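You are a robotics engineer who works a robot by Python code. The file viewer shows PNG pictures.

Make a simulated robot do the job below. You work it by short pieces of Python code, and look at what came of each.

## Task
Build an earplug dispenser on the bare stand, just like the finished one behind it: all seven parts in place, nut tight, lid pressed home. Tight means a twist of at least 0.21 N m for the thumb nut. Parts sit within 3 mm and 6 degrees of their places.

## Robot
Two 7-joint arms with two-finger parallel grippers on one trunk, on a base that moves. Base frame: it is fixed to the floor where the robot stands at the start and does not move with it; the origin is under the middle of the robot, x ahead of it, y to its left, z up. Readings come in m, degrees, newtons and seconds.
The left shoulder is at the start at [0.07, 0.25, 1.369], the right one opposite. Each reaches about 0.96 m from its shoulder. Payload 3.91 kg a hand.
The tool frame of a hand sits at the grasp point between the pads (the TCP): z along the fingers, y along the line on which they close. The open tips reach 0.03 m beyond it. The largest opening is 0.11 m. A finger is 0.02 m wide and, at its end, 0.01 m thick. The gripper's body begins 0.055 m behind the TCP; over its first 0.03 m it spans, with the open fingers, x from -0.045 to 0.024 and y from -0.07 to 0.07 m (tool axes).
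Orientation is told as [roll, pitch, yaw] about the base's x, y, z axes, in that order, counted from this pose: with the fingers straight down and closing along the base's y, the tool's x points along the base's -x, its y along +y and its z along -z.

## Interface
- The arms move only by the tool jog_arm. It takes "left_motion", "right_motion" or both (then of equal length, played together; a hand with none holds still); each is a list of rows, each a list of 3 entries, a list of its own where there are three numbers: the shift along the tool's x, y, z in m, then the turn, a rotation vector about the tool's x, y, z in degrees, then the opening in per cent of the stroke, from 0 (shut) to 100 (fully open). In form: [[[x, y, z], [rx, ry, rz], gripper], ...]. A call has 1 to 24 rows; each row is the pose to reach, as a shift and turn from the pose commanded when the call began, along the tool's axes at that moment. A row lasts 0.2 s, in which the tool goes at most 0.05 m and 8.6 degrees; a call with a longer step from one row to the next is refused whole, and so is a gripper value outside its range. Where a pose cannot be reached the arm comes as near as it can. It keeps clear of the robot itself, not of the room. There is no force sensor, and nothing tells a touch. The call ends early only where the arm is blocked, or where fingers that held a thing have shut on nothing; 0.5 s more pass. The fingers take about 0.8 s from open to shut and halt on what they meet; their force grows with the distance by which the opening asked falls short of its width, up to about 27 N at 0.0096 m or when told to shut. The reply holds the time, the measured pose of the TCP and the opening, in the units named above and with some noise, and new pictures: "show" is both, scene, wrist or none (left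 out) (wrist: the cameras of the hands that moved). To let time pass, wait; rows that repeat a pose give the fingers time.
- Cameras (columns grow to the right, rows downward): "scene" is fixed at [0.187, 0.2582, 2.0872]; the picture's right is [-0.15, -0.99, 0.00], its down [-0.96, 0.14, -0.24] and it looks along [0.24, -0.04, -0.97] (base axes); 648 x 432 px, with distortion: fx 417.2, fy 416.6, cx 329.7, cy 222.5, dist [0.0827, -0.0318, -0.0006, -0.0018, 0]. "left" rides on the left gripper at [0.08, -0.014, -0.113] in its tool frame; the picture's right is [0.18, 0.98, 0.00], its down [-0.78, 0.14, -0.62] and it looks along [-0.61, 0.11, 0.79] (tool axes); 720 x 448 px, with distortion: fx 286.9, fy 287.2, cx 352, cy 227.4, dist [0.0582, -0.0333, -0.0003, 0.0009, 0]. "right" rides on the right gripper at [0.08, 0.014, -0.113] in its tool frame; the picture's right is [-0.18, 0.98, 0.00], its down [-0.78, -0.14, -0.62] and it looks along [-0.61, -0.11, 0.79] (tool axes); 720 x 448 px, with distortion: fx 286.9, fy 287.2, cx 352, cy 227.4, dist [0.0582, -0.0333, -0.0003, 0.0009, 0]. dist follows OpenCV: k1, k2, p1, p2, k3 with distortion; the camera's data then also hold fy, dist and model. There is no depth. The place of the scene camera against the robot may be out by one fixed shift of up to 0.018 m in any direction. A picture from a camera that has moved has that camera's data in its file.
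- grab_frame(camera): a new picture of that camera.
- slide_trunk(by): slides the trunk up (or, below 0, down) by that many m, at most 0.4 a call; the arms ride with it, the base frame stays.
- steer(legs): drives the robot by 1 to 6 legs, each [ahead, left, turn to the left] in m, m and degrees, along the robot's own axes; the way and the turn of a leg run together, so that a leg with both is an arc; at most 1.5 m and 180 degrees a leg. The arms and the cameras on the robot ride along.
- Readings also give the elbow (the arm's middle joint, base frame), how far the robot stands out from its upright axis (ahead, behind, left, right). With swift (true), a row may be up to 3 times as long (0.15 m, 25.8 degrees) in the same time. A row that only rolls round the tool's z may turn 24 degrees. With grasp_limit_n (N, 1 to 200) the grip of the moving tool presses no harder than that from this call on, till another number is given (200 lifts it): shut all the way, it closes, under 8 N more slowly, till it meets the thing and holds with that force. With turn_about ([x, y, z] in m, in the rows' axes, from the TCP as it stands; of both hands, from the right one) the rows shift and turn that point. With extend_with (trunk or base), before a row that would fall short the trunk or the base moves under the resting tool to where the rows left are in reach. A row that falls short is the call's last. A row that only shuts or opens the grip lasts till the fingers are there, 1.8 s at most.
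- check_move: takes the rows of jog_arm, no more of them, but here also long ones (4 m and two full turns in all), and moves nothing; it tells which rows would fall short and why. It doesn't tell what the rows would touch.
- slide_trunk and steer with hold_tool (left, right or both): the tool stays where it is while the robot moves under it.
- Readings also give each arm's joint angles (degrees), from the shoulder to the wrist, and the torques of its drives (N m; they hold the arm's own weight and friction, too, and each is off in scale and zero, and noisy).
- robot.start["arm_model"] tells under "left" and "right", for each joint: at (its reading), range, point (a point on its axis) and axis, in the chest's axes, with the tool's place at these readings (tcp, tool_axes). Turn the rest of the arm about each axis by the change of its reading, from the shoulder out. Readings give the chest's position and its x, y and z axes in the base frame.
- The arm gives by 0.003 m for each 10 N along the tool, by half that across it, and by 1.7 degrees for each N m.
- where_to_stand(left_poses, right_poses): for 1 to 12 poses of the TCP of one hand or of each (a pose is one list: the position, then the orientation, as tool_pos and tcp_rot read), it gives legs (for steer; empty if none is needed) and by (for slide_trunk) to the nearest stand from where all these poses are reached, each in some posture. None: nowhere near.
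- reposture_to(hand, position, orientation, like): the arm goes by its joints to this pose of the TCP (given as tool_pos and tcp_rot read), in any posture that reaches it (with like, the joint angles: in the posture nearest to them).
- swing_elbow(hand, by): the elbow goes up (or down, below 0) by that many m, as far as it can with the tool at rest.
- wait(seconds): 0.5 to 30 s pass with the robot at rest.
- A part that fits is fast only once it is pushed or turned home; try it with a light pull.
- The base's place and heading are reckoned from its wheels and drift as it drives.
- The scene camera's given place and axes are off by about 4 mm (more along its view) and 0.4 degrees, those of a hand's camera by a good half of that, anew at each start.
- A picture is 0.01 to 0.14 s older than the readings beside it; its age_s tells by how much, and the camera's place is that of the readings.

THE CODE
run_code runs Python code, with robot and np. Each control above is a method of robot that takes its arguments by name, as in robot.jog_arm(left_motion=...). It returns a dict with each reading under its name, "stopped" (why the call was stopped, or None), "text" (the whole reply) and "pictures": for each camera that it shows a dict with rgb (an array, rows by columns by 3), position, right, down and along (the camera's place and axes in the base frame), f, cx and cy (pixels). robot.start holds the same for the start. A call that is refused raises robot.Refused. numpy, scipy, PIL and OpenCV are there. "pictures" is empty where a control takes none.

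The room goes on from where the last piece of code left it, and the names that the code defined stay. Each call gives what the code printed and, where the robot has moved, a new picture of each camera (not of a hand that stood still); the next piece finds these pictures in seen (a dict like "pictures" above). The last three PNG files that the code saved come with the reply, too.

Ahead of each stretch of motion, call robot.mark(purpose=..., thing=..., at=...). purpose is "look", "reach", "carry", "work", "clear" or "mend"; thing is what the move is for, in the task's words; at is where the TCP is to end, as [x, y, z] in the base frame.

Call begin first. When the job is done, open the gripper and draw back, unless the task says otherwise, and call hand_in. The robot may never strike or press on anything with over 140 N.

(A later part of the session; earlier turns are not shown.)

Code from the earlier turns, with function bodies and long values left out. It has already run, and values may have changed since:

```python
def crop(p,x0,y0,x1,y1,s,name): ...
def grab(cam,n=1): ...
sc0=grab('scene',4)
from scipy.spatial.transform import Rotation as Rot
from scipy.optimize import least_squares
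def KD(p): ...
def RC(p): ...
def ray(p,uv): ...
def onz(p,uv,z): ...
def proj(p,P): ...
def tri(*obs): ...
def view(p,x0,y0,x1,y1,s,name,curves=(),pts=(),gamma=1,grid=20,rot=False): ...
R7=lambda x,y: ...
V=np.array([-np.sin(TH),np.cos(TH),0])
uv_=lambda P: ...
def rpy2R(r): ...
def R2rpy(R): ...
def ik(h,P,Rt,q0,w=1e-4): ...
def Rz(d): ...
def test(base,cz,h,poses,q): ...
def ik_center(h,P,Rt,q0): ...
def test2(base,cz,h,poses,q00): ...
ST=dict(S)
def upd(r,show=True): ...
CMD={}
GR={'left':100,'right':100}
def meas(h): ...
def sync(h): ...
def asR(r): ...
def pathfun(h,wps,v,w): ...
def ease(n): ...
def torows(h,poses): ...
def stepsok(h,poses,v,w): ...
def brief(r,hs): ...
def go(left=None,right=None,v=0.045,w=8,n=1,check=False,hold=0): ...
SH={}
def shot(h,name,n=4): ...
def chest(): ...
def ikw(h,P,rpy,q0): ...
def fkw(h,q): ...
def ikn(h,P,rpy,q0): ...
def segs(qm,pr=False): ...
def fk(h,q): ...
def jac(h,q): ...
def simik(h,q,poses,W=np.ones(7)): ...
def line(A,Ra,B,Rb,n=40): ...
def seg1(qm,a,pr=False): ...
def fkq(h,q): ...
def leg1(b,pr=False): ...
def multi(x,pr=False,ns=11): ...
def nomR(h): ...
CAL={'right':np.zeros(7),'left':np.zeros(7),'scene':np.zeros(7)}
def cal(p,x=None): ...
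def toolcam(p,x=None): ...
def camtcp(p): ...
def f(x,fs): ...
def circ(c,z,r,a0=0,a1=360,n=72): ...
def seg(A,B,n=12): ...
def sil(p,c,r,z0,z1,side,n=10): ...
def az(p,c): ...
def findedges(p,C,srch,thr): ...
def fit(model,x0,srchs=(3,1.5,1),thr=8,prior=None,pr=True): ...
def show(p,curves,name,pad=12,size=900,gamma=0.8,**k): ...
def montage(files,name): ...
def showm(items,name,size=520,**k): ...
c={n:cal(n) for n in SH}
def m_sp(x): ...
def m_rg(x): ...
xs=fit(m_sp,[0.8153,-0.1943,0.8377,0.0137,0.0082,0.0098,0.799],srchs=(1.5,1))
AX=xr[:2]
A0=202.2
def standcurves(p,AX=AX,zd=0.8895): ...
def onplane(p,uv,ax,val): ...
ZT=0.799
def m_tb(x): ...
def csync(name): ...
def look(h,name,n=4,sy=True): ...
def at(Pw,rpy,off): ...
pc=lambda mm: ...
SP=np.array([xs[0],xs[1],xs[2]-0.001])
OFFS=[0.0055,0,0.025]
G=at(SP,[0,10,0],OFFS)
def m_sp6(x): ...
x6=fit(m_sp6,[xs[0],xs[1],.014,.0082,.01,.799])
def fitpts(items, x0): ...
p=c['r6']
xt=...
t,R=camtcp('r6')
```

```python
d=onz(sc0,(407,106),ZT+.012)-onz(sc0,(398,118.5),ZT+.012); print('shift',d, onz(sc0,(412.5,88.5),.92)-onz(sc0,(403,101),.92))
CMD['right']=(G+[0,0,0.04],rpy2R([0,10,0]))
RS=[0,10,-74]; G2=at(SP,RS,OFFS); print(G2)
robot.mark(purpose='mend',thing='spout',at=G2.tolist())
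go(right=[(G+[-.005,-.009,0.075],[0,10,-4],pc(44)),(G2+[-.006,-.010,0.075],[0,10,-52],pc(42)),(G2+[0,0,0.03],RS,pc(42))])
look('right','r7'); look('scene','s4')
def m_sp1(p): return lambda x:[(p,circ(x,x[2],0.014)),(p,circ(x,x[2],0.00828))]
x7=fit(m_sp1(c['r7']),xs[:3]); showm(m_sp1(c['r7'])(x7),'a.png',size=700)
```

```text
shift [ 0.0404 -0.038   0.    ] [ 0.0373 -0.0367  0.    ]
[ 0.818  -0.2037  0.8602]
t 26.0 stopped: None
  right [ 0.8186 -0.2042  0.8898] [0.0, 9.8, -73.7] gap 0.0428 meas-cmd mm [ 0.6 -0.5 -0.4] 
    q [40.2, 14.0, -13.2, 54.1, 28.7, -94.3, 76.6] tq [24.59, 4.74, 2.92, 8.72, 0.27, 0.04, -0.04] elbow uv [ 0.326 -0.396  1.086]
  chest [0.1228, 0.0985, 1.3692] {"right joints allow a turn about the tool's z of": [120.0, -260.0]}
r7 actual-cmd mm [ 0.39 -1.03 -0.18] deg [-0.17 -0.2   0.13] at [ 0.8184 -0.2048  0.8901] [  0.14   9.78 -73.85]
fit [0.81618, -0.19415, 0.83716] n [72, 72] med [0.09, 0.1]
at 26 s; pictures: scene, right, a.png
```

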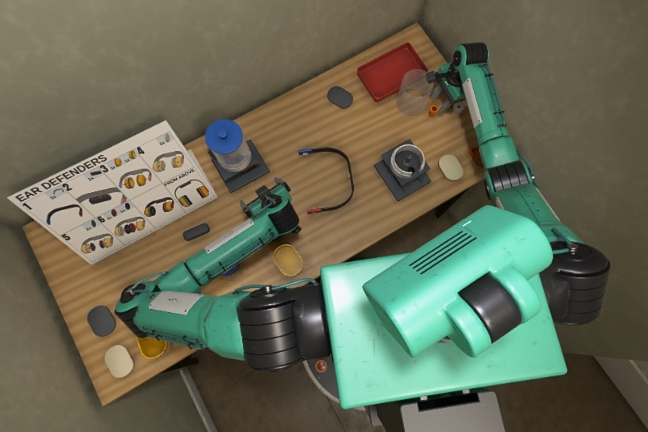

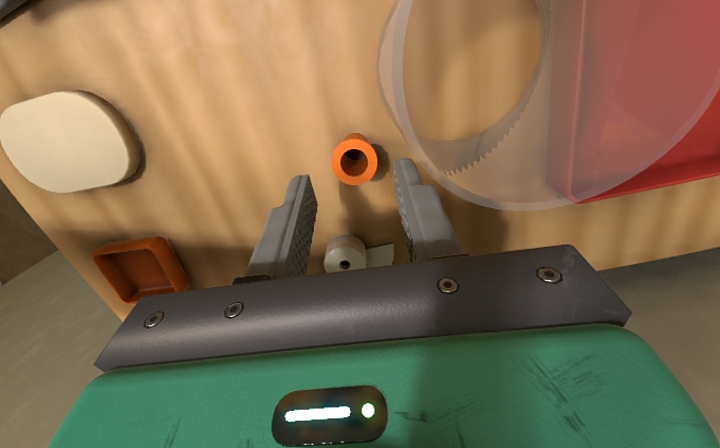

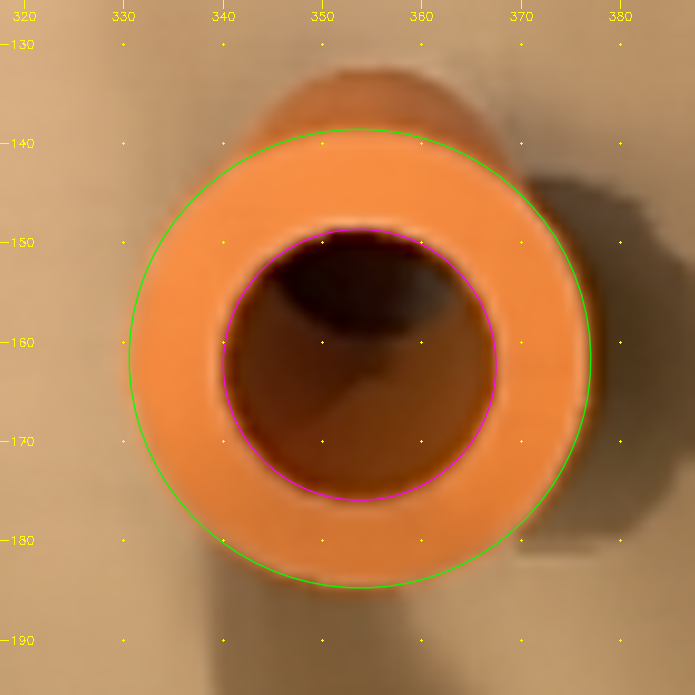

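```python
p=c['r7']
xt=fitpts([(p,np.array([(414,0),(397,45),(392,95),(401,145),(450,197),(540,211),(610,196),(680,150),(720,108)]),lambda x:circ(x,x[2],0.0495,n=200))],[0.86,-0.125,0.91])
view(p,300,0,720,280,3,'a.png',curves=[circ(xt,xt[2],0.0495),circ(xt,ZT,0.0495)],gamma=0.8)
SP=np.array([0.8160,-0.1942,0.8363]); G2=at(SP,RS,OFFS)
Rg=rpy2R(RS)
cl=min(np.linalg.norm((G2+Rg@[.01,y,z])[:2]-xt[:2])-0.0495 for y,z in((.0315,.03),(.0365,.003)))
print('clear',cl)
if cl>0.004:
    robot.mark(purpose='reach',thing='spout',at=G2.tolist())
    go(right=[(G2,RS)],v=0.015)
    def grip(h,mm,**k):
        r=upd(robot.jog_arm(**{h+'_motion':[[[0,0,0],[0,0,0],pc(mm)]]},**k),False); GR[h]=pc(mm); brief(r,[h]); return r
    grip('right',0,grasp_limit_n=12)
    look('right','r8')
    x8=fit(m_sp1(c['r8']),xs[:3],srchs=(4,2,1)); showm(m_sp1(c['r8'])(x8),'b.png',size=800,pad=35)
    t,R=camtcp('r8'); print('in tool',R.T@(x8-t))
```

```text
[ 0.873  -0.1375  0.9115] [-6.1  0.4  3.7  5.9 -0.6 -6.5 -1.6 -0.   4.6]
clear 0.0016163414064532464
at 26 s; pictures: a.png
```

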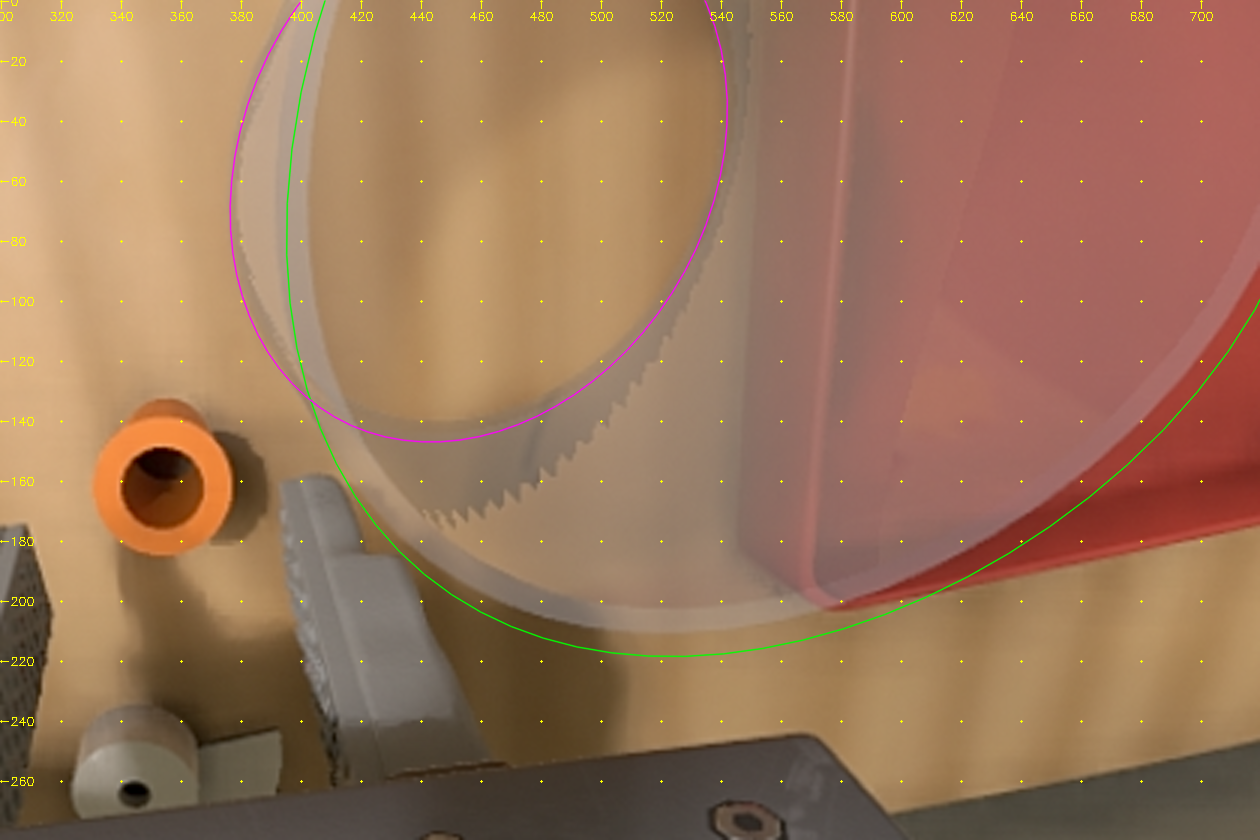

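```python
look('right','r7b',sy=False); p=c['r7b']; print('change',np.abs(p['rgb'].astype(int)-c['r7']['rgb']).max())
xt=fitpts([(p,np.array([(399,0),(392,45),(393,95),(405,145),(450,190),(520,210),(600,198),(680,145),(720,92)]),lambda x:circ(x,x[2],x[3],n=200)),(p,np.array([(378,70),(381,95),(392,120),(381,40)]),lambda x:circ(x,ZT,x[3],n=200))],[0.873,-0.137,0.91,0.049])
def grip(h,mm,**k):
    r=upd(robot.jog_arm(**{h+'_motion':[[[0,0,0],[0,0,0],pc(mm)]]},**k),False); GR[h]=pc(mm); brief(r,[h]); return r
RS=[0,10,-88]; G2=at(SP,RS,OFFS); Rg=rpy2R(RS)
cl=min(np.linalg.norm((G2+Rg@[.01,y,z])[:2]-xt[:2])-xt[3] for y,z in((.030,.03),(.035,.003)))
print('clear',cl)
if cl>0.006:
    robot.mark(purpose='reach',thing='spout',at=G2.tolist())
    go(right=[(G2,RS,pc(39))],v=0.015)
    grip('right',0,grasp_limit_n=12)
    look('right','r8')
    x8=fit(m_sp1(c['r8']),x7,srchs=(4,2,1)); showm(m_sp1(c['r8'])(x8),'b.png',size=800,pad=35)
    t,R=camtcp('r8'); print('in tool',R.T@(x8-t))
```

```text
r7b actual-cmd mm [0. 0. 0.] deg [0. 0. 0.] at [ 0.8184 -0.2048  0.8901] [  0.14   9.78 -73.85]
change 10
[ 0.8879 -0.1315  0.8846  0.0639] [-0.  -0.4 -0.1  2.7 -2.  -2.1  2.1  0.7 -0.8  0.2  0.8 -0.2 -0.9]
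clear 0.006394058307663028
t 26.9 stopped: None
  right [ 0.8156 -0.2042  0.8594] [-0.1, 10.2, -88.1] gap 0.0399 meas-cmd mm [-0.7 -0.2 -0.6] 
    q [38.1, 13.0, -11.4, 52.5, 27.4, -89.4, 88.8] tq [24.81, 4.16, 2.82, 9.16, 0.2, -0.01, -0.05] elbow uv [ 0.319 -0.388  1.077]
  chest [0.123, 0.0986, 1.3692] {"right joints allow a turn about the tool's z of": [110.0, -270.0]}
t 28.1 stopped: None
  right [ 0.8158 -0.2047  0.8595] [-0.5, 10.1, -88.1] gap 0.0266 meas-cmd mm [-0.5 -0.7 -0.5] 
    q [38.3, 13.0, -11.4, 52.2, 27.3, -89.5, 88.8] tq [24.68, 4.87, 2.82, 8.31, 0.27, -0.11, -0.16] elbow uv [ 0.323 -0.389  1.076]
  chest [0.1229, 0.0986, 1.3692] {"right joints allow a turn about the tool's z of": [110.0, -270.0]}
r8 actual-cmd mm [-0.39 -0.36  0.92] deg [ 0.06  0.31 -0.04] at [ 0.816  -0.2043  0.8609] [ -0.31  10.07 -88.1 ]
fit [0.81549, -0.19456, 0.83795] n [67, 66] med [0.18, 0.12]
in tool [ 0.0056 -0.      0.0243]
at 28 s; pictures: scene, right, b.png
```

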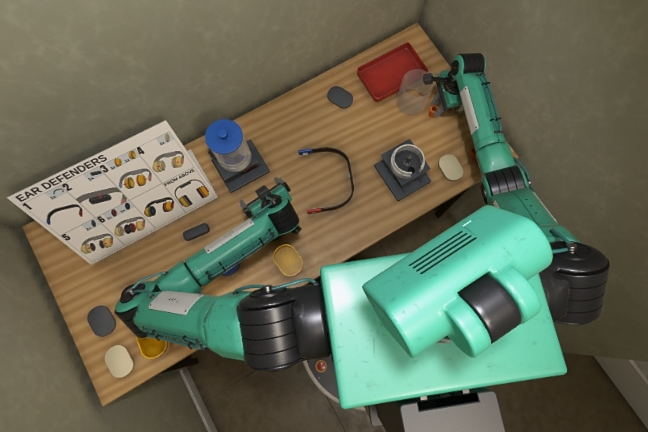

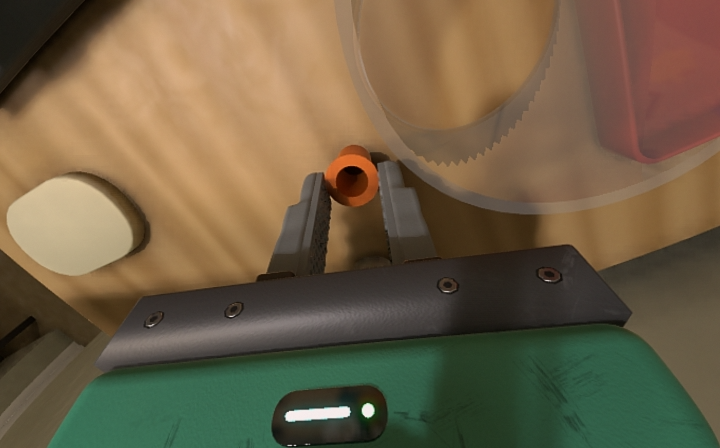

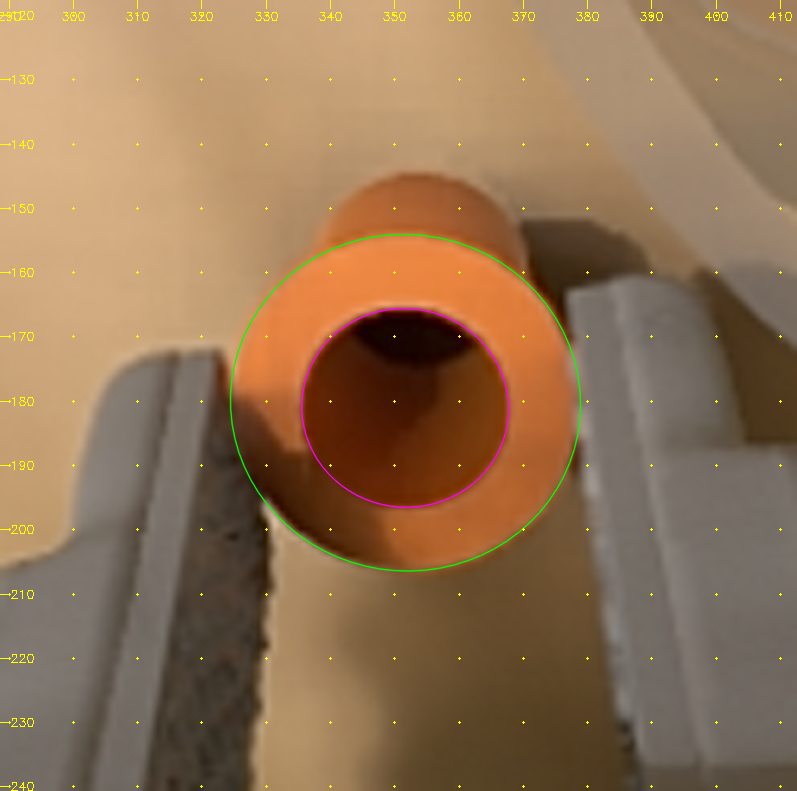

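```python
YS=22.2; FW=np.array([np.cos(np.radians(YS)),np.sin(np.radians(YS)),0])
HOLE=np.array([*AX,0.8895])-0.0277*FW
RI=[0,10,YS]; H0=at(HOLE+[0,0,0.0375],RI,[0.0056,0,0.0253])  # TCP with spout bottom at deck level
print(H0)
robot.mark(purpose='carry',thing='spout',at=(H0-[0,0,0.029]).tolist())
p0=CMD['right'][0]
go(right=[(p0+[-0.008,-0.008,0.04],RS),([0.73,-0.17,0.99],[0,10,-40]),(H0+[0.008,-0.012,0.058],[0,10,YS-3]),(H0+[0,0,0.022],RI)])
look('right','r9')
p=c['r9']; view(p,240,90,470,280,5.5,'a.png',gamma=0.7,curves=standcurves(p)+[circ(AX,0.9255,0.0427,A0+23,A0+337)],grid=10)
```

```text
[ 0.6049 -0.0607  0.9509]
t 31.9 stopped: None
  right [ 0.6063 -0.0586  0.9735] [0.0, 9.8, 22.3] gap 0.0266 meas-cmd mm [1.4 2.1 0.6] 
    q [50.5, 35.8, -71.3, 105.0, 64.6, -99.0, 41.7] tq [19.44, 4.62, 9.74, 4.75, 0.01, -0.15, -0.03] elbow uv [ 0.277 -0.512  1.162]
  chest [0.1227, 0.0987, 1.3691] {"right joints allow a turn about the tool's z of": [140.0, -220.0]}
r9 actual-cmd mm [ 0.02  1.78 -1.85] deg [ 0.09 -0.28  0.09] at [ 0.605  -0.0589  0.9711] [-0.02  9.71 22.28]
at 32 s; pictures: scene, right, a.png
```

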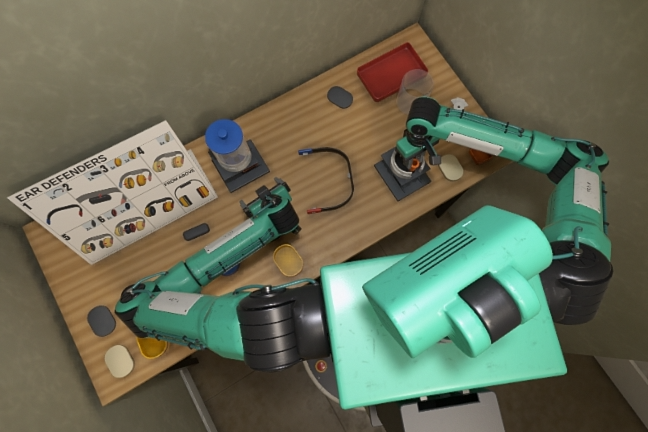

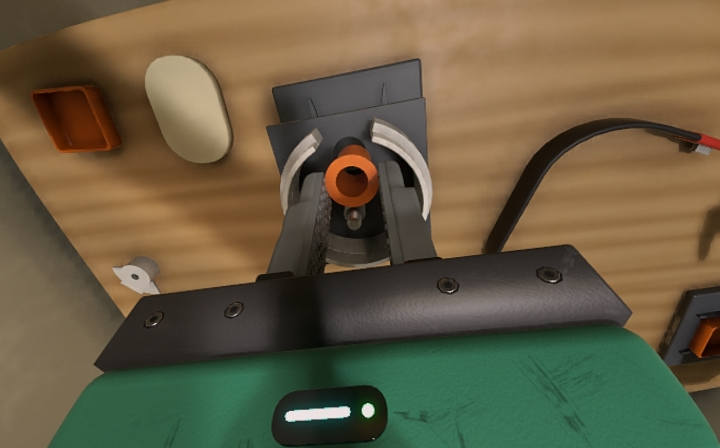

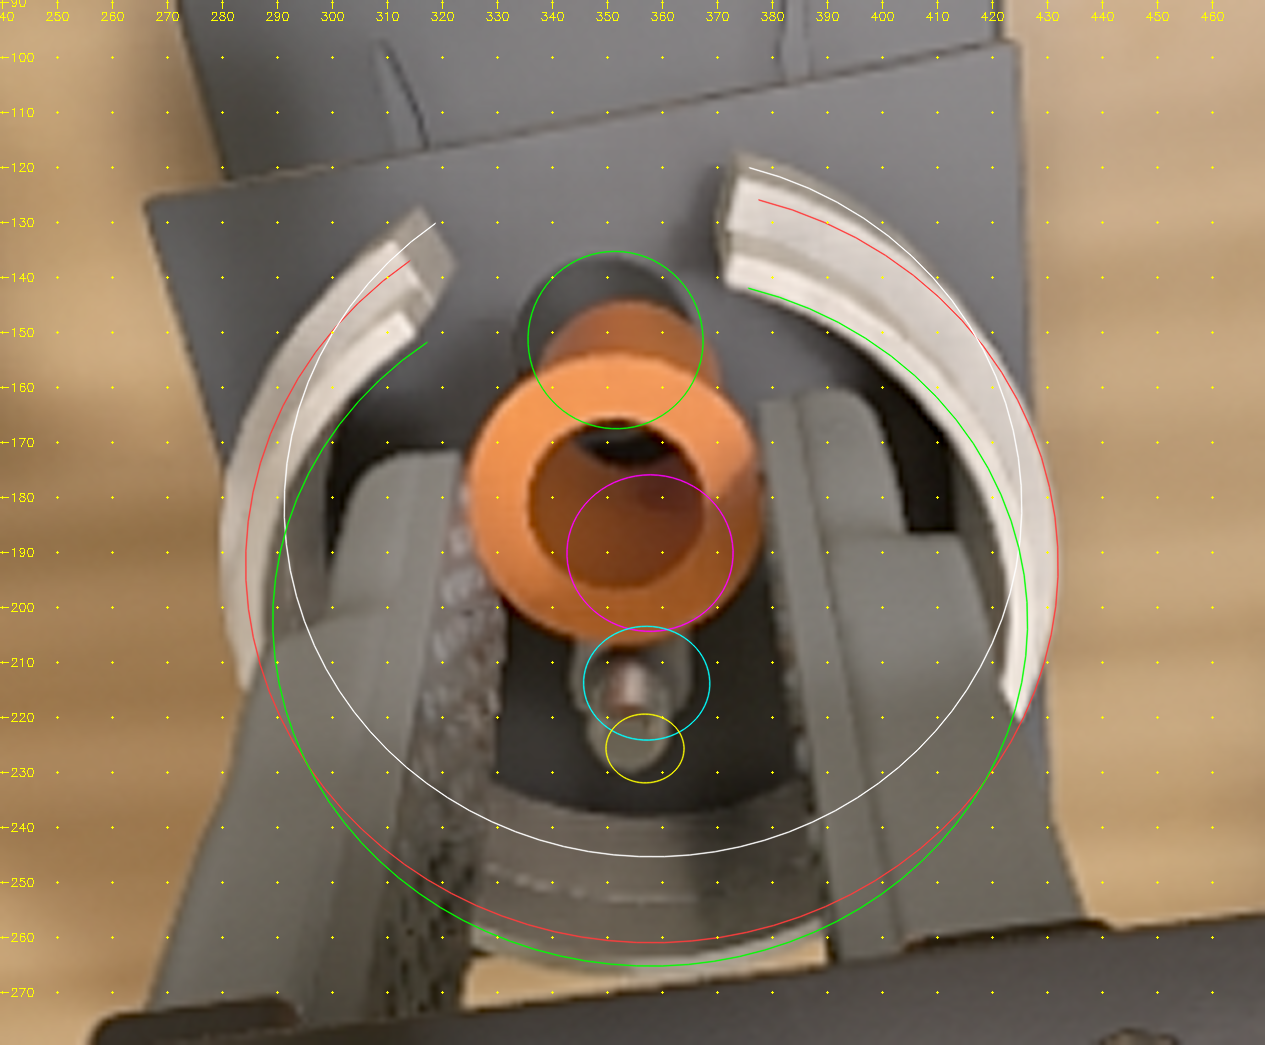

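```python
p=c['r9']
def m_r9(x): return [(p,circ(x,x[2],0.0443+s*x[3],a0,a1,n)) for s in(-1,1) for a0,a1,n in((A0+27,A0+75,25),(A0-100,A0-27,35),(A0+160,A0+200,20))]
x9=fit(m_r9,[AX[0]+0.0002,AX[1]-0.002,0.9255,0.0013],srchs=(1.5,1,0.8))
def m_h(x): return [(p,circ(x,x9[2]-0.036,x[2],A0-55,A0+95,30))]
xh=fit(m_h,[HOLE[0]+.0008,HOLE[1]-.0018,0.011],srchs=(2,1.5,1),thr=2)
print('hole rel',np.linalg.norm(xh[:2]-x9[:2]),np.degrees(np.arctan2(*(x9[:2]-xh[:2])[::-1])))
dR,dL=onz(p,(265.7,127),x9[2]-0.036),onz(p,(424.3,97.5),x9[2]-0.036); print(dR,dL,np.linalg.norm(dR-dL),np.degrees(np.arctan2(*(dL-dR)[1::-1]))-90, np.dot(dR-x9[:3],FW))
xf=fit(m_sp1(p),CMD['right'][0]+CMD['right'][1]@[.0056,0,.0243])
def m_b(x):
    a=az(p,x); return [(p,circ(x,xf[2]-x[3],x[2],a-65,a+65,24)),(p,circ(x,xf[2]-x[3],0.0081,a+140,a+220,16))]
xb=fit(m_b,[xf[0],xf[1],0.0098,0.0385],prior=lambda x:(x[3]-0.0385)/0.0001)
print('bottom - hole',(xb[:2]-xh[:2])*1000,'bottom-top',(xb[:2]-xf[:2])*1000,'height',xf[2]-xb[3]-(x9[2]-0.036))
showm(m_r9(x9)+m_h(xh)+m_b(xb),'a.png',size=1100)
```

```text
fit [0.62212, -0.05557, 0.92347, 0.00154] n [25, 35, 19, 20, 32, 11] med [0.09, 0.11, 0.11, 0.1, 0.18, 0.32]
fit [0.59791, -0.06543, 0.01169] n [30] med [0.09]
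hole rel 0.026142864136513396 22.155514923203683
[ 0.5934 -0.124   0.8875] [ 0.5533 -0.0266  0.8875] 0.10527908664202344 22.406258883205936 -0.05241660693740244
fit [0.59601, -0.06255, 0.94857] n [68, 72] med [0.11, 0.1]
fit [0.59685, -0.06201, 0.01092, 0.0385] n [24, 16] med [0.1, 0.09]
bottom - hole [-1.0618  3.4221] bottom-top [0.8362 0.5397] height 0.022597982163528263
at 32 s; pictures: a.png
```

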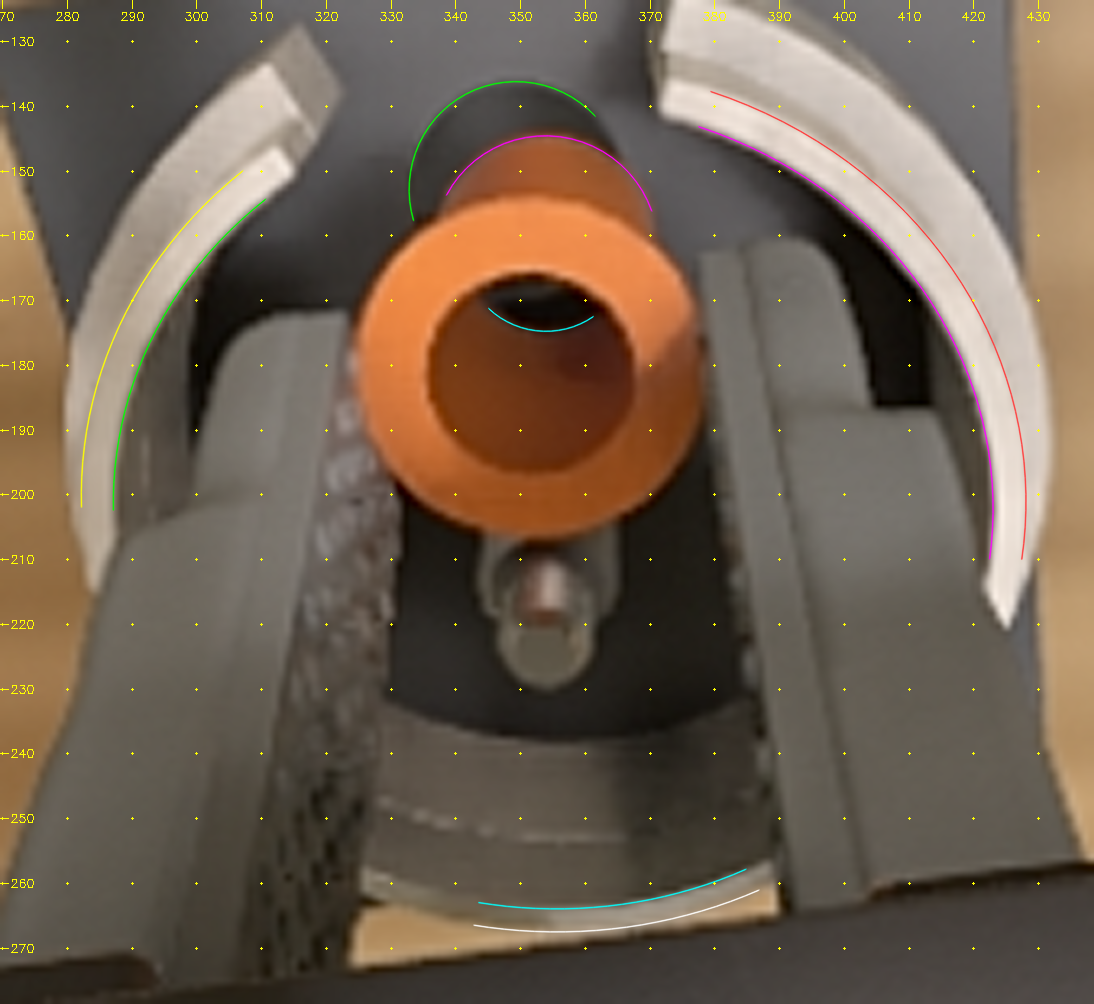

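```python
t,R=CMD['right']; fl=R.T@(xf-t); print(fl)
RI=[-0.1,10.1,22.3]
T=at([xh[0],xh[1],x9[2]-0.036+0.0365+0.004],RI,fl)
go(right=[(T,RI)],v=0.008)
p=look('right','r10')
def m_r10(x): return [(p,circ(x,x[2],0.0443+s*0.0015,a0,a1,n)) for s in(-1,1) for a0,a1,n in((A0+27,A0+85,25),(A0-100,A0-27,35))]
x10=fit(m_r10,x9[:3],srchs=(2,1,0.8))
xf=fit(m_sp1(p),CMD['right'][0]+CMD['right'][1]@fl)
print('flange - hole mm',(xf[:2]-(x10[:2]-0.0261*FW[:2]))*1000,'flange top over deck',xf[2]-x10[2]+0.036)
show(p,[circ(x10[:2]-0.0261*FW[:2],x10[2]-.036,0.0117),circ(xf,xf[2]-.0365,.0108)],'a.png',pad=30)
view(p,315,130,390,200,12,'b.png',gamma=0.6,grid=10)
```

```text
[0.0057 0.     0.0238]
t 33.2 stopped: None
  right [ 0.6086 -0.0618  0.9513] [0.1, 9.9, 22.1] gap 0.0266 meas-cmd mm [ 1.6 -0.1  0.9] 
    q [49.2, 35.7, -72.0, 102.9, 63.1, -97.0, 40.1] tq [19.14, 4.23, 9.0, 5.29, 0.11, -0.16, -0.03] elbow uv [ 0.271 -0.51   1.154]
  chest [0.1225, 0.0986, 1.3691] {"right joints allow a turn about the tool's z of": [140.0, -220.0]}
r10 actual-cmd mm [ 1.96 -1.31  1.56] deg [ 0.31 -0.22 -0.21] at [ 0.6089 -0.063   0.952 ] [ 0.1   9.78 22.12]
fit [0.6235, -0.05592, 0.92516] n [20, 35, 19, 32] med [0.12, 0.1, 0.29, 0.11]
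fit [0.59995, -0.06659, 0.92945] n [68, 72] med [0.11, 0.1]
flange - hole mm [ 0.617  -0.8077] flange top over deck 0.04028849244455498
at 33 s; pictures: scene, right, a.png, b.png
```

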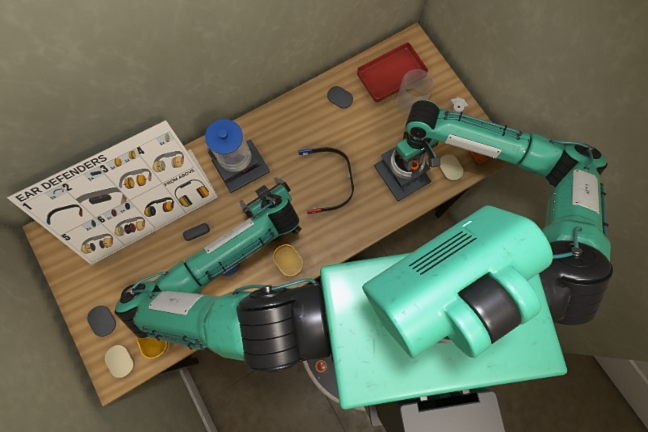

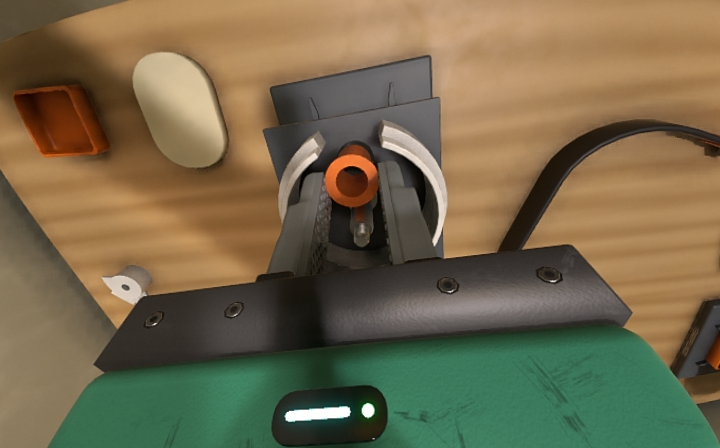

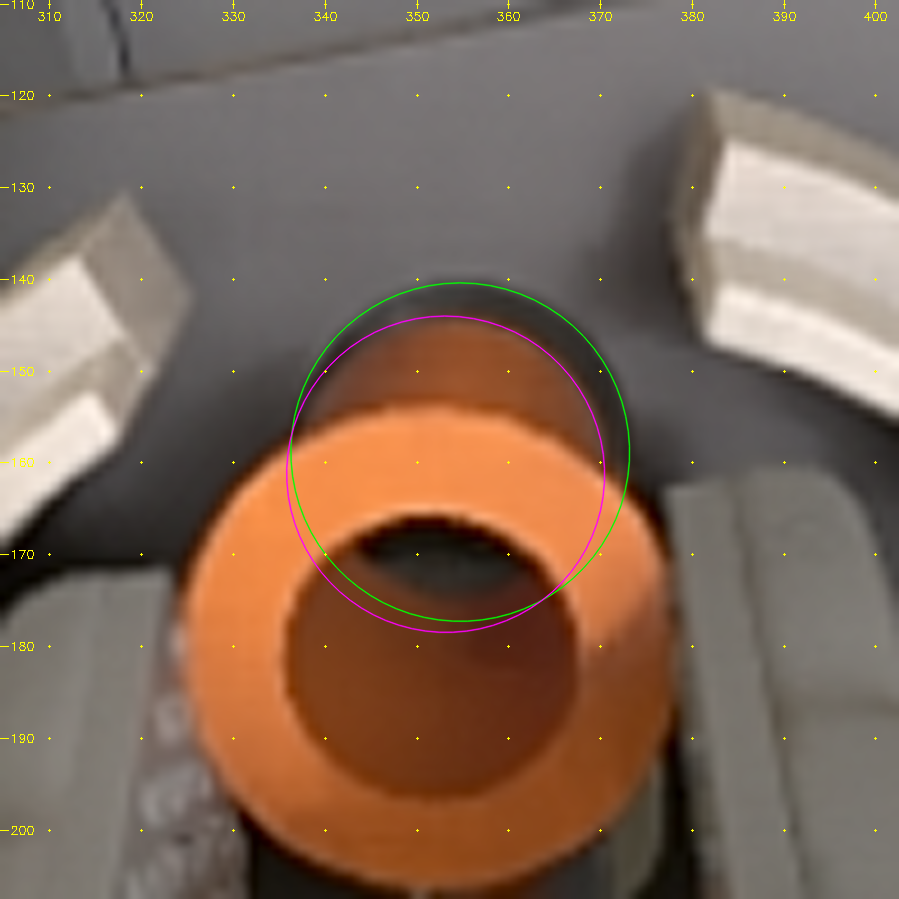

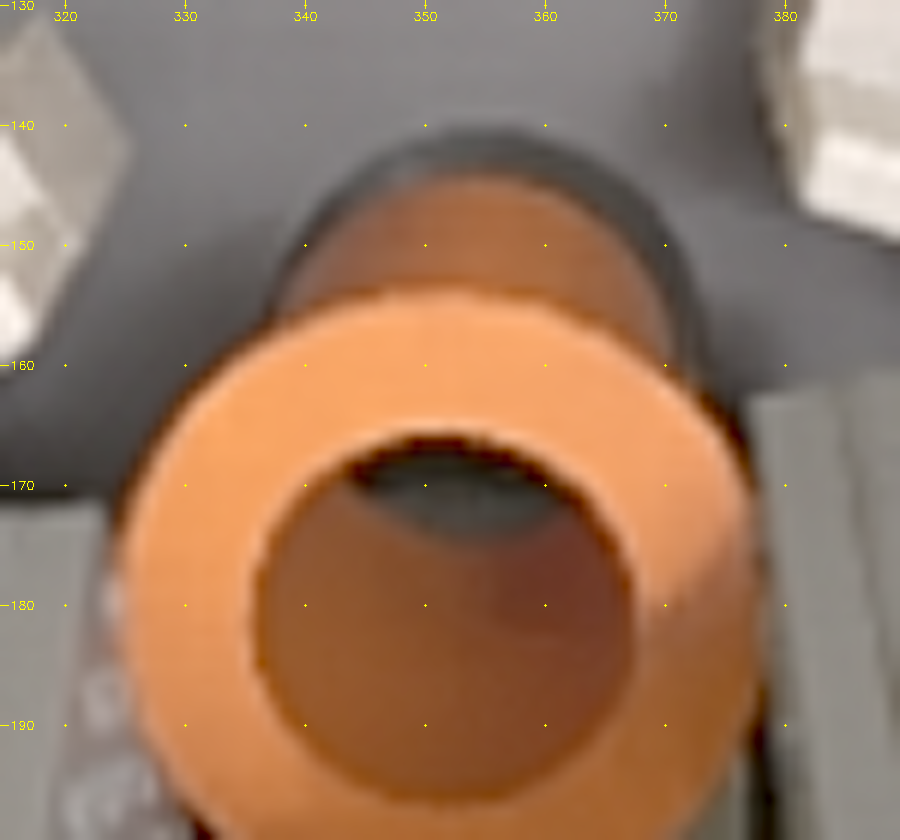

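```python
t,R=CMD['right']
go(right=[(t+0.0006*V+[0,0,-0.002],R),(t+0.0006*V+[0,0,-0.010],R)],v=0.003)
p=look('right','r11',sy=False)
x11=fit(m_r10,x10,srchs=(3,1,0.8)); ta,Ra=camtcp('r11')
xf=fit(m_sp1(p),ta+Ra@fl)
print('in tool',Ra.T@(xf-ta),'flange - hole mm',(xf[:2]-(x11[:2]-0.0261*FW[:2]))*1000,'flange top over deck',xf[2]-x11[2]+0.036)
view(p,260,100,460,280,6,'a.png',gamma=0.6,grid=10,curves=[C for _,C in m_r10(x11)])
```

```text
t 34.6 stopped: None
  right [ 0.607  -0.0617  0.941 ] [0.0, 10.0, 22.3] gap 0.0266 meas-cmd mm [-1.7  0.7 -1. ] 
    q [48.5, 35.5, -72.4, 102.2, 62.3, -96.1, 39.8] tq [19.32, 4.52, 8.81, 5.54, 0.14, -0.19, -0.03] elbow uv [ 0.269 -0.506  1.152]
  chest [0.1225, 0.0986, 1.3691] {"right joints allow a turn about the tool's z of": [140.0, -220.0]}
r11 actual-cmd mm [-3.26 -0.36 -0.53] deg [-0.05  0.03  0.18] at [ 0.6055 -0.0628  0.9415] [ 0.07  9.82 22.3 ]
fit [0.6218, -0.05569, 0.92441] n [22, 35, 19, 32] med [0.13, 0.11, 0.24, 0.19]
fit [0.59626, -0.06646, 0.9195] n [67, 72] med [0.11, 0.11]
in tool [0.006  0.0001 0.0233] flange - hole mm [-1.3779 -0.9074] flange top over deck 0.031097440421533805
at 35 s; pictures: scene, right, a.png
```

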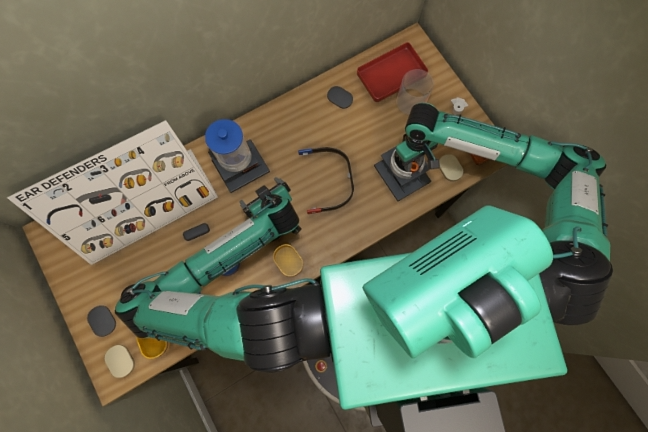

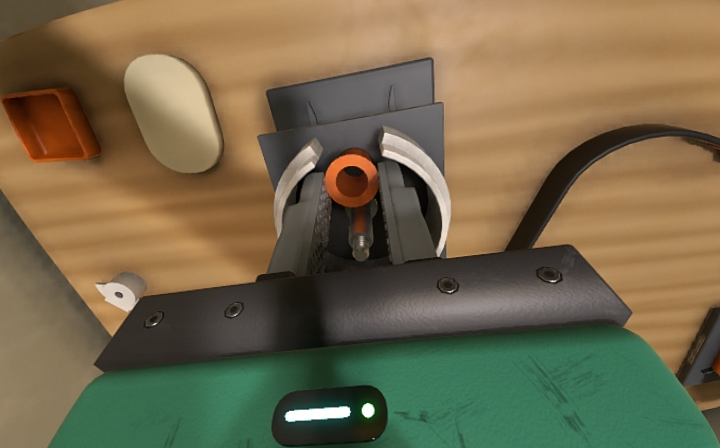

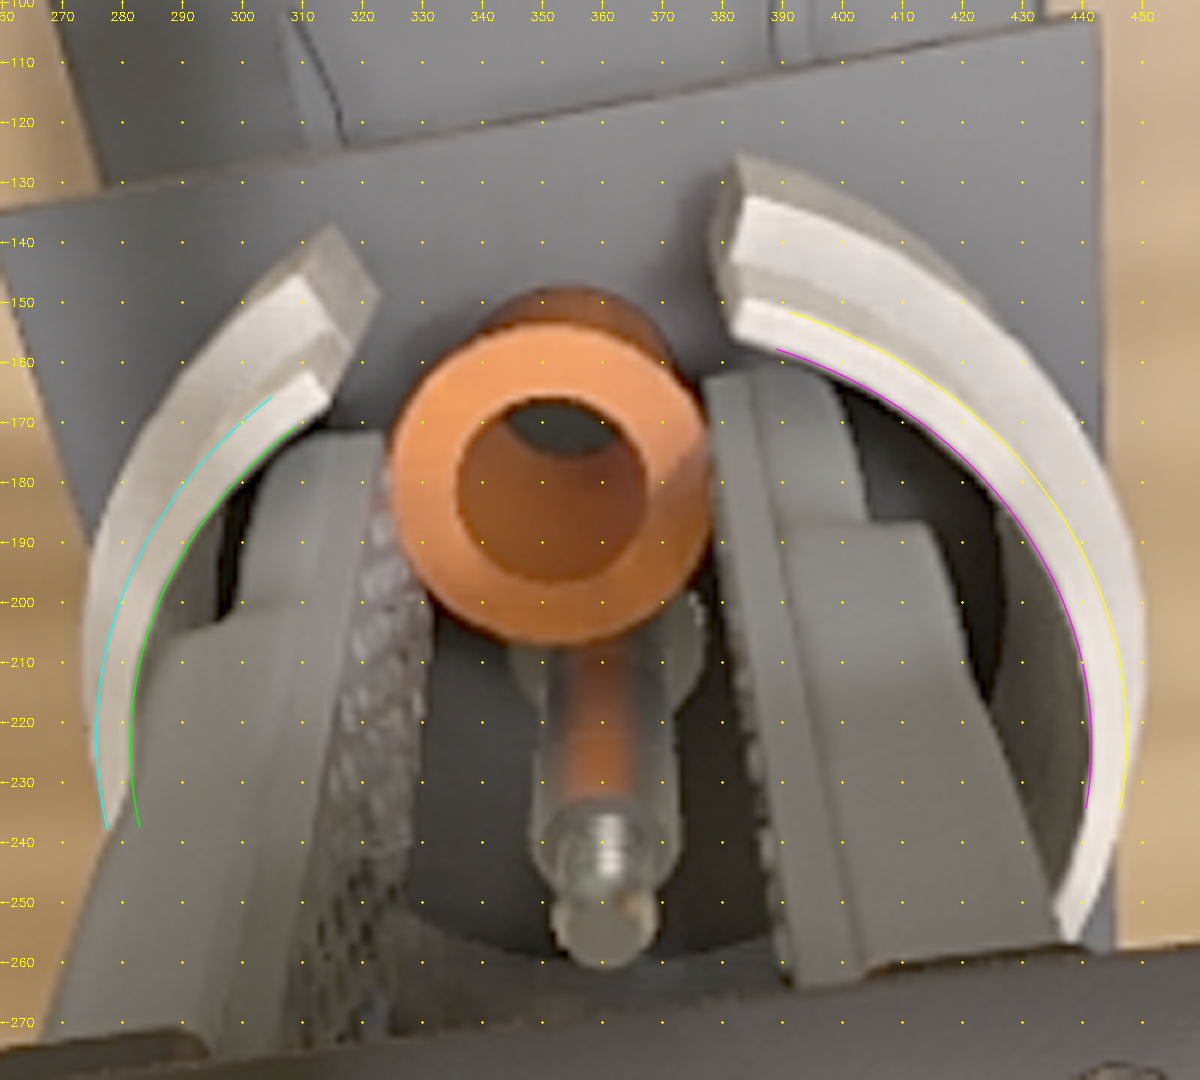

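```python
t,R=CMD['right']; dd=np.array([0.0016,0.0010,0])
go(right=[(t+dd+[0,0,-0.004],R),(t+dd+[0,0,-0.0205],R)],v=0.005)
robot.mark(purpose='clear',thing='spout',at=(t+[0,0,0.05]).tolist())
grip('right',31)
p=look('right','r12',sy=False)
x12=fit(m_r10,x11,srchs=(3,1,0.8))
xf=fit(m_sp1(p),[*(x12[:2]-0.0261*FW[:2]),x12[2]-0.034])
print('flange - hole mm',(xf[:2]-(x12[:2]-0.0261*FW[:2]))*1000,'flange top over deck',xf[2]-x12[2]+0.036)
view(p,240,100,480,290,5,'a.png',gamma=0.6,grid=10,curves=[C for _,C in m_r10(x12)+m_sp1(p)(xf)])
```

```text
t 36.1 stopped: None
  right [ 0.6089 -0.0591  0.9217] [0.0, 10.1, 22.2] gap 0.0266 meas-cmd mm [-1.4  2.3  0.2] 
    q [47.4, 34.6, -73.1, 99.7, 61.0, -94.4, 38.7] tq [19.82, 3.59, 8.79, 5.03, 0.01, -0.1, -0.01] elbow uv [ 0.27  -0.504  1.143]
  chest [0.1224, 0.0986, 1.3691] {"right joints allow a turn about the tool's z of": [150.0, -220.0]}
t 36.9 stopped: None
  right [ 0.6087 -0.0586  0.922 ] [0.0, 10.0, 22.3] gap 0.0311 meas-cmd mm [-1.6  2.8  0.5] 
    q [47.4, 34.5, -73.1, 99.7, 61.0, -94.5, 38.8] tq [19.57, 3.68, 8.48, 5.18, 0.11, -0.12, -0.06] elbow uv [ 0.272 -0.504  1.141]
  chest [0.1218, 0.0974, 1.3691] {"right joints allow a turn about the tool's z of": [150.0, -220.0]}
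r12 actual-cmd mm [-2.55  0.74  0.39] deg [-0.24  0.25  0.12] at [ 0.6078 -0.0607  0.9219] [-0.03 10.1  22.22]
fit [0.62265, -0.05611, 0.92516] n [24, 35, 22, 32] med [0.11, 0.11, 0.21, 0.3]
fit [0.5988, -0.0651, 0.89149] n [71, 72] med [0.1, 0.1]
flange - hole mm [0.3093 0.8812] flange top over deck 0.0023348546075715113
at 37 s; pictures: scene, right, a.png
```

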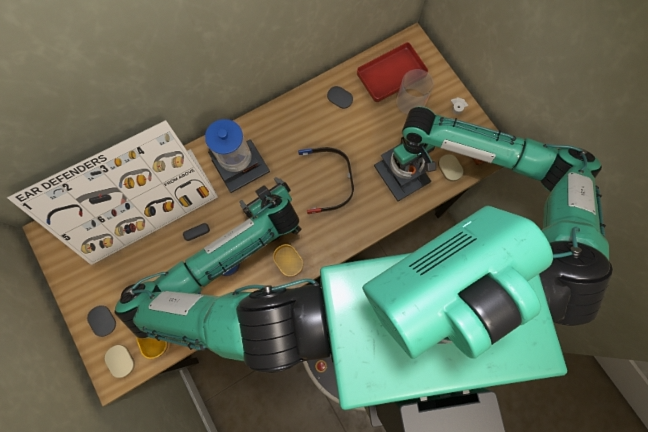

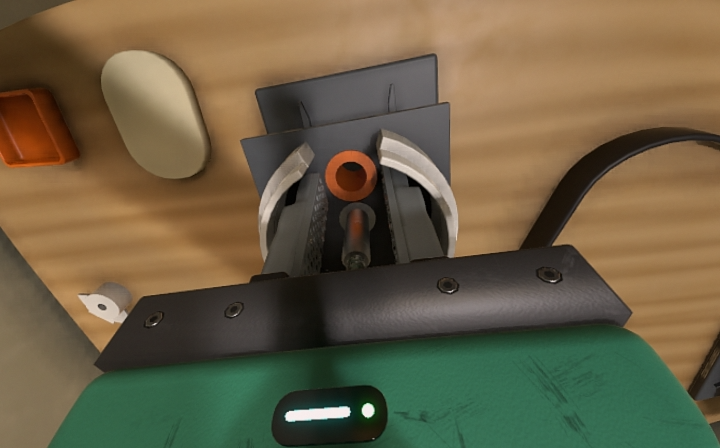

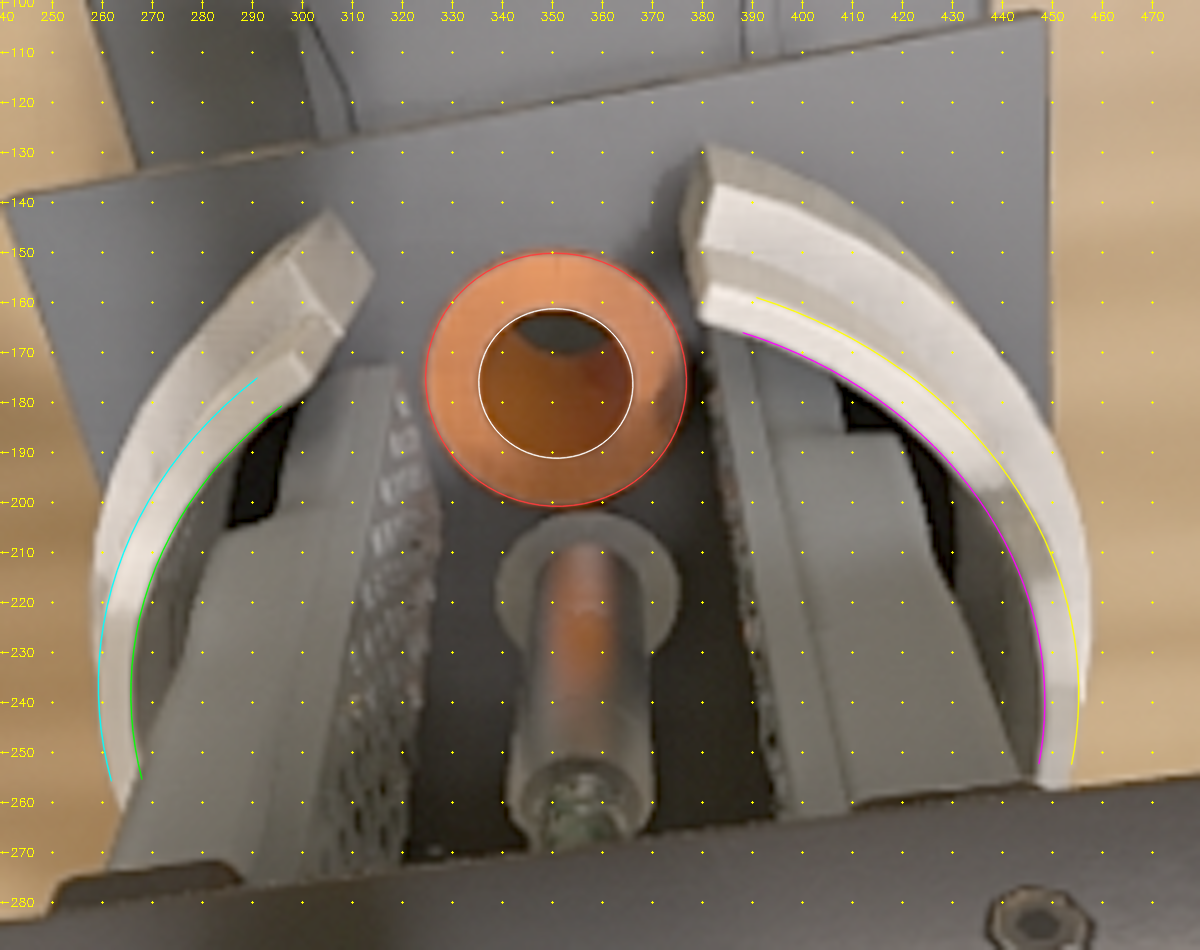

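```python
p=c['r11']
def m_post(x): return [(p,circ(x11,x[0],x[1],-60,100,20))]+[(p,sil(p,x11,x[2],x11[2]-0.018,x11[2]-0.002,s)) for s in(1,-1)]
xp=fit(m_post,[0.9455,0.004,0.007],thr=3); print('stud top over ring',xp[0]-x11[2])
p=c['r12']
def m_post2(x): return [(p,circ(x12,x[0],xp[2],140,265,20)),(p,circ(x12,x[1],x[2],100,300,30))]
xp2=fit(m_post2,[x12[2]+0.005,x12[2]-0.033,0.0105],thr=2); print('post shoulder over ring',xp2[0]-x12[2],'collar',xp2[1]-x12[2]+.036)
show(p,[C for _,C in m_post2(xp2)],'a.png',gamma=0.6,size=600)
# wiper
def m_w(x): return [(c[n],circ(x,x[2],r)) for n in('r3','r4','r6','r9') for r in x[3:5]]
xw=fit(m_w,[0.817,-0.283,0.82,0.015,0.0045])
W=[onz(c['r6'],uv,0.803) for uv in[(201,185.5),(222,203),(219.5,209),(253.5,219),(254,213),(276,207.5)]]
for w_ in W: print(w_,np.linalg.norm(w_[:2]-xw[:2]+[0,.002]),np.degrees(np.arctan2(*(w_[:2]-xw[:2]+[0,.002])[::-1])))
showm(m_w(xw),'b.png',size=400,pad=28)
SP_=[((433.8,108.3),[0.8156,-0.1944,0.8375]),((458.5,106.5),xw[:3]),((430,168.5),[0.5932,-0.1238,0.889]),((401,186),[0.5533,-0.0264,0.889]),((409,156),[0.622,-0.055,0.946]),((518,158),[0.6178,-0.4427,0.8]),((417.5,22.5),[1.1687,-0.2155,0.8])]
SH['s0']=sc0; sc0['hand']='scene'
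def f(x): 
    q=cal('s0',np.r_[x,0]); return np.r_[np.concatenate([proj(q,P)[0]-uv for uv,P in SP_])/0.5,x[:3]/0.012,x[3:]/0.007]
s=least_squares(f,np.zeros(6),x_scale=.001); CAL['scene']=np.r_[s.x,0]; print(s.x,s.fun.round(1)); c['s0']=cal('s0')
for n,uv,z in [('wheel edge',(231,276),0.81),('nut',(237.7,297.7),0.82),('lid',(183,291.5),0.81),('model knob',(222,132.7),1.04)]: print(n,onz(c['s0'],uv,z))
view(SH['sc2'],205,245,265,295,12,'c.png',gamma=0.6,grid=10)
```

```text
fit [0.94497, 0.00378, 0.00658] n [20, 9, 10] med [0.11, 0.2, 0.1]
stud top over ring 0.02056439679242328
fit [0.92896, 0.89155, 0.01059] n [12, 29] med [0.36, 0.1]
post shoulder over ring 0.0038052365069903837 collar 0.0023923946358251555
fit [0.81669, -0.28303, 0.81866, 0.01706, 0.00424] n [72, 72, 70, 72, 23, 28, 42, 60] med [0.12, 0.1, 0.86, 0.89, 0.64, 0.17, 0.59, 0.55]
[ 0.8262 -0.3241  0.803 ] 0.0402503987646187 -76.2967994713314
[ 0.8438 -0.3133  0.803 ] 0.03912975724442556 -46.16442780400342
[ 0.8488 -0.3175  0.803 ] 0.045649159531188664 -45.313594589967074
[ 0.8627 -0.292   0.803 ] 0.04649656720656888 -8.671233515575757
[ 0.8571 -0.2897  0.803 ] 0.04069766152084759 -6.590355820105655
[ 0.8551 -0.2694  0.803 ] 0.041448610237244055 22.15067618492972
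[ 0.0066  0.0046 -0.005   0.0044 -0.0048 -0.0001] [-0.1  0.1  0.1  1.3 -0.4  0.6 -0.6 -0.8  0.7 -0.2  0.6 -0.6 -0.4 -0.3  0.6  0.4 -0.4  0.6 -0.7 -0. ]
wheel edge [0.3682 0.5218 0.81  ]
nut [0.2993 0.5058 0.82  ]
lid [0.3437 0.6663 0.81  ]
model knob [0.7251 0.4606 1.04  ]
at 37 s; pictures: a.png, b.png, c.png
```

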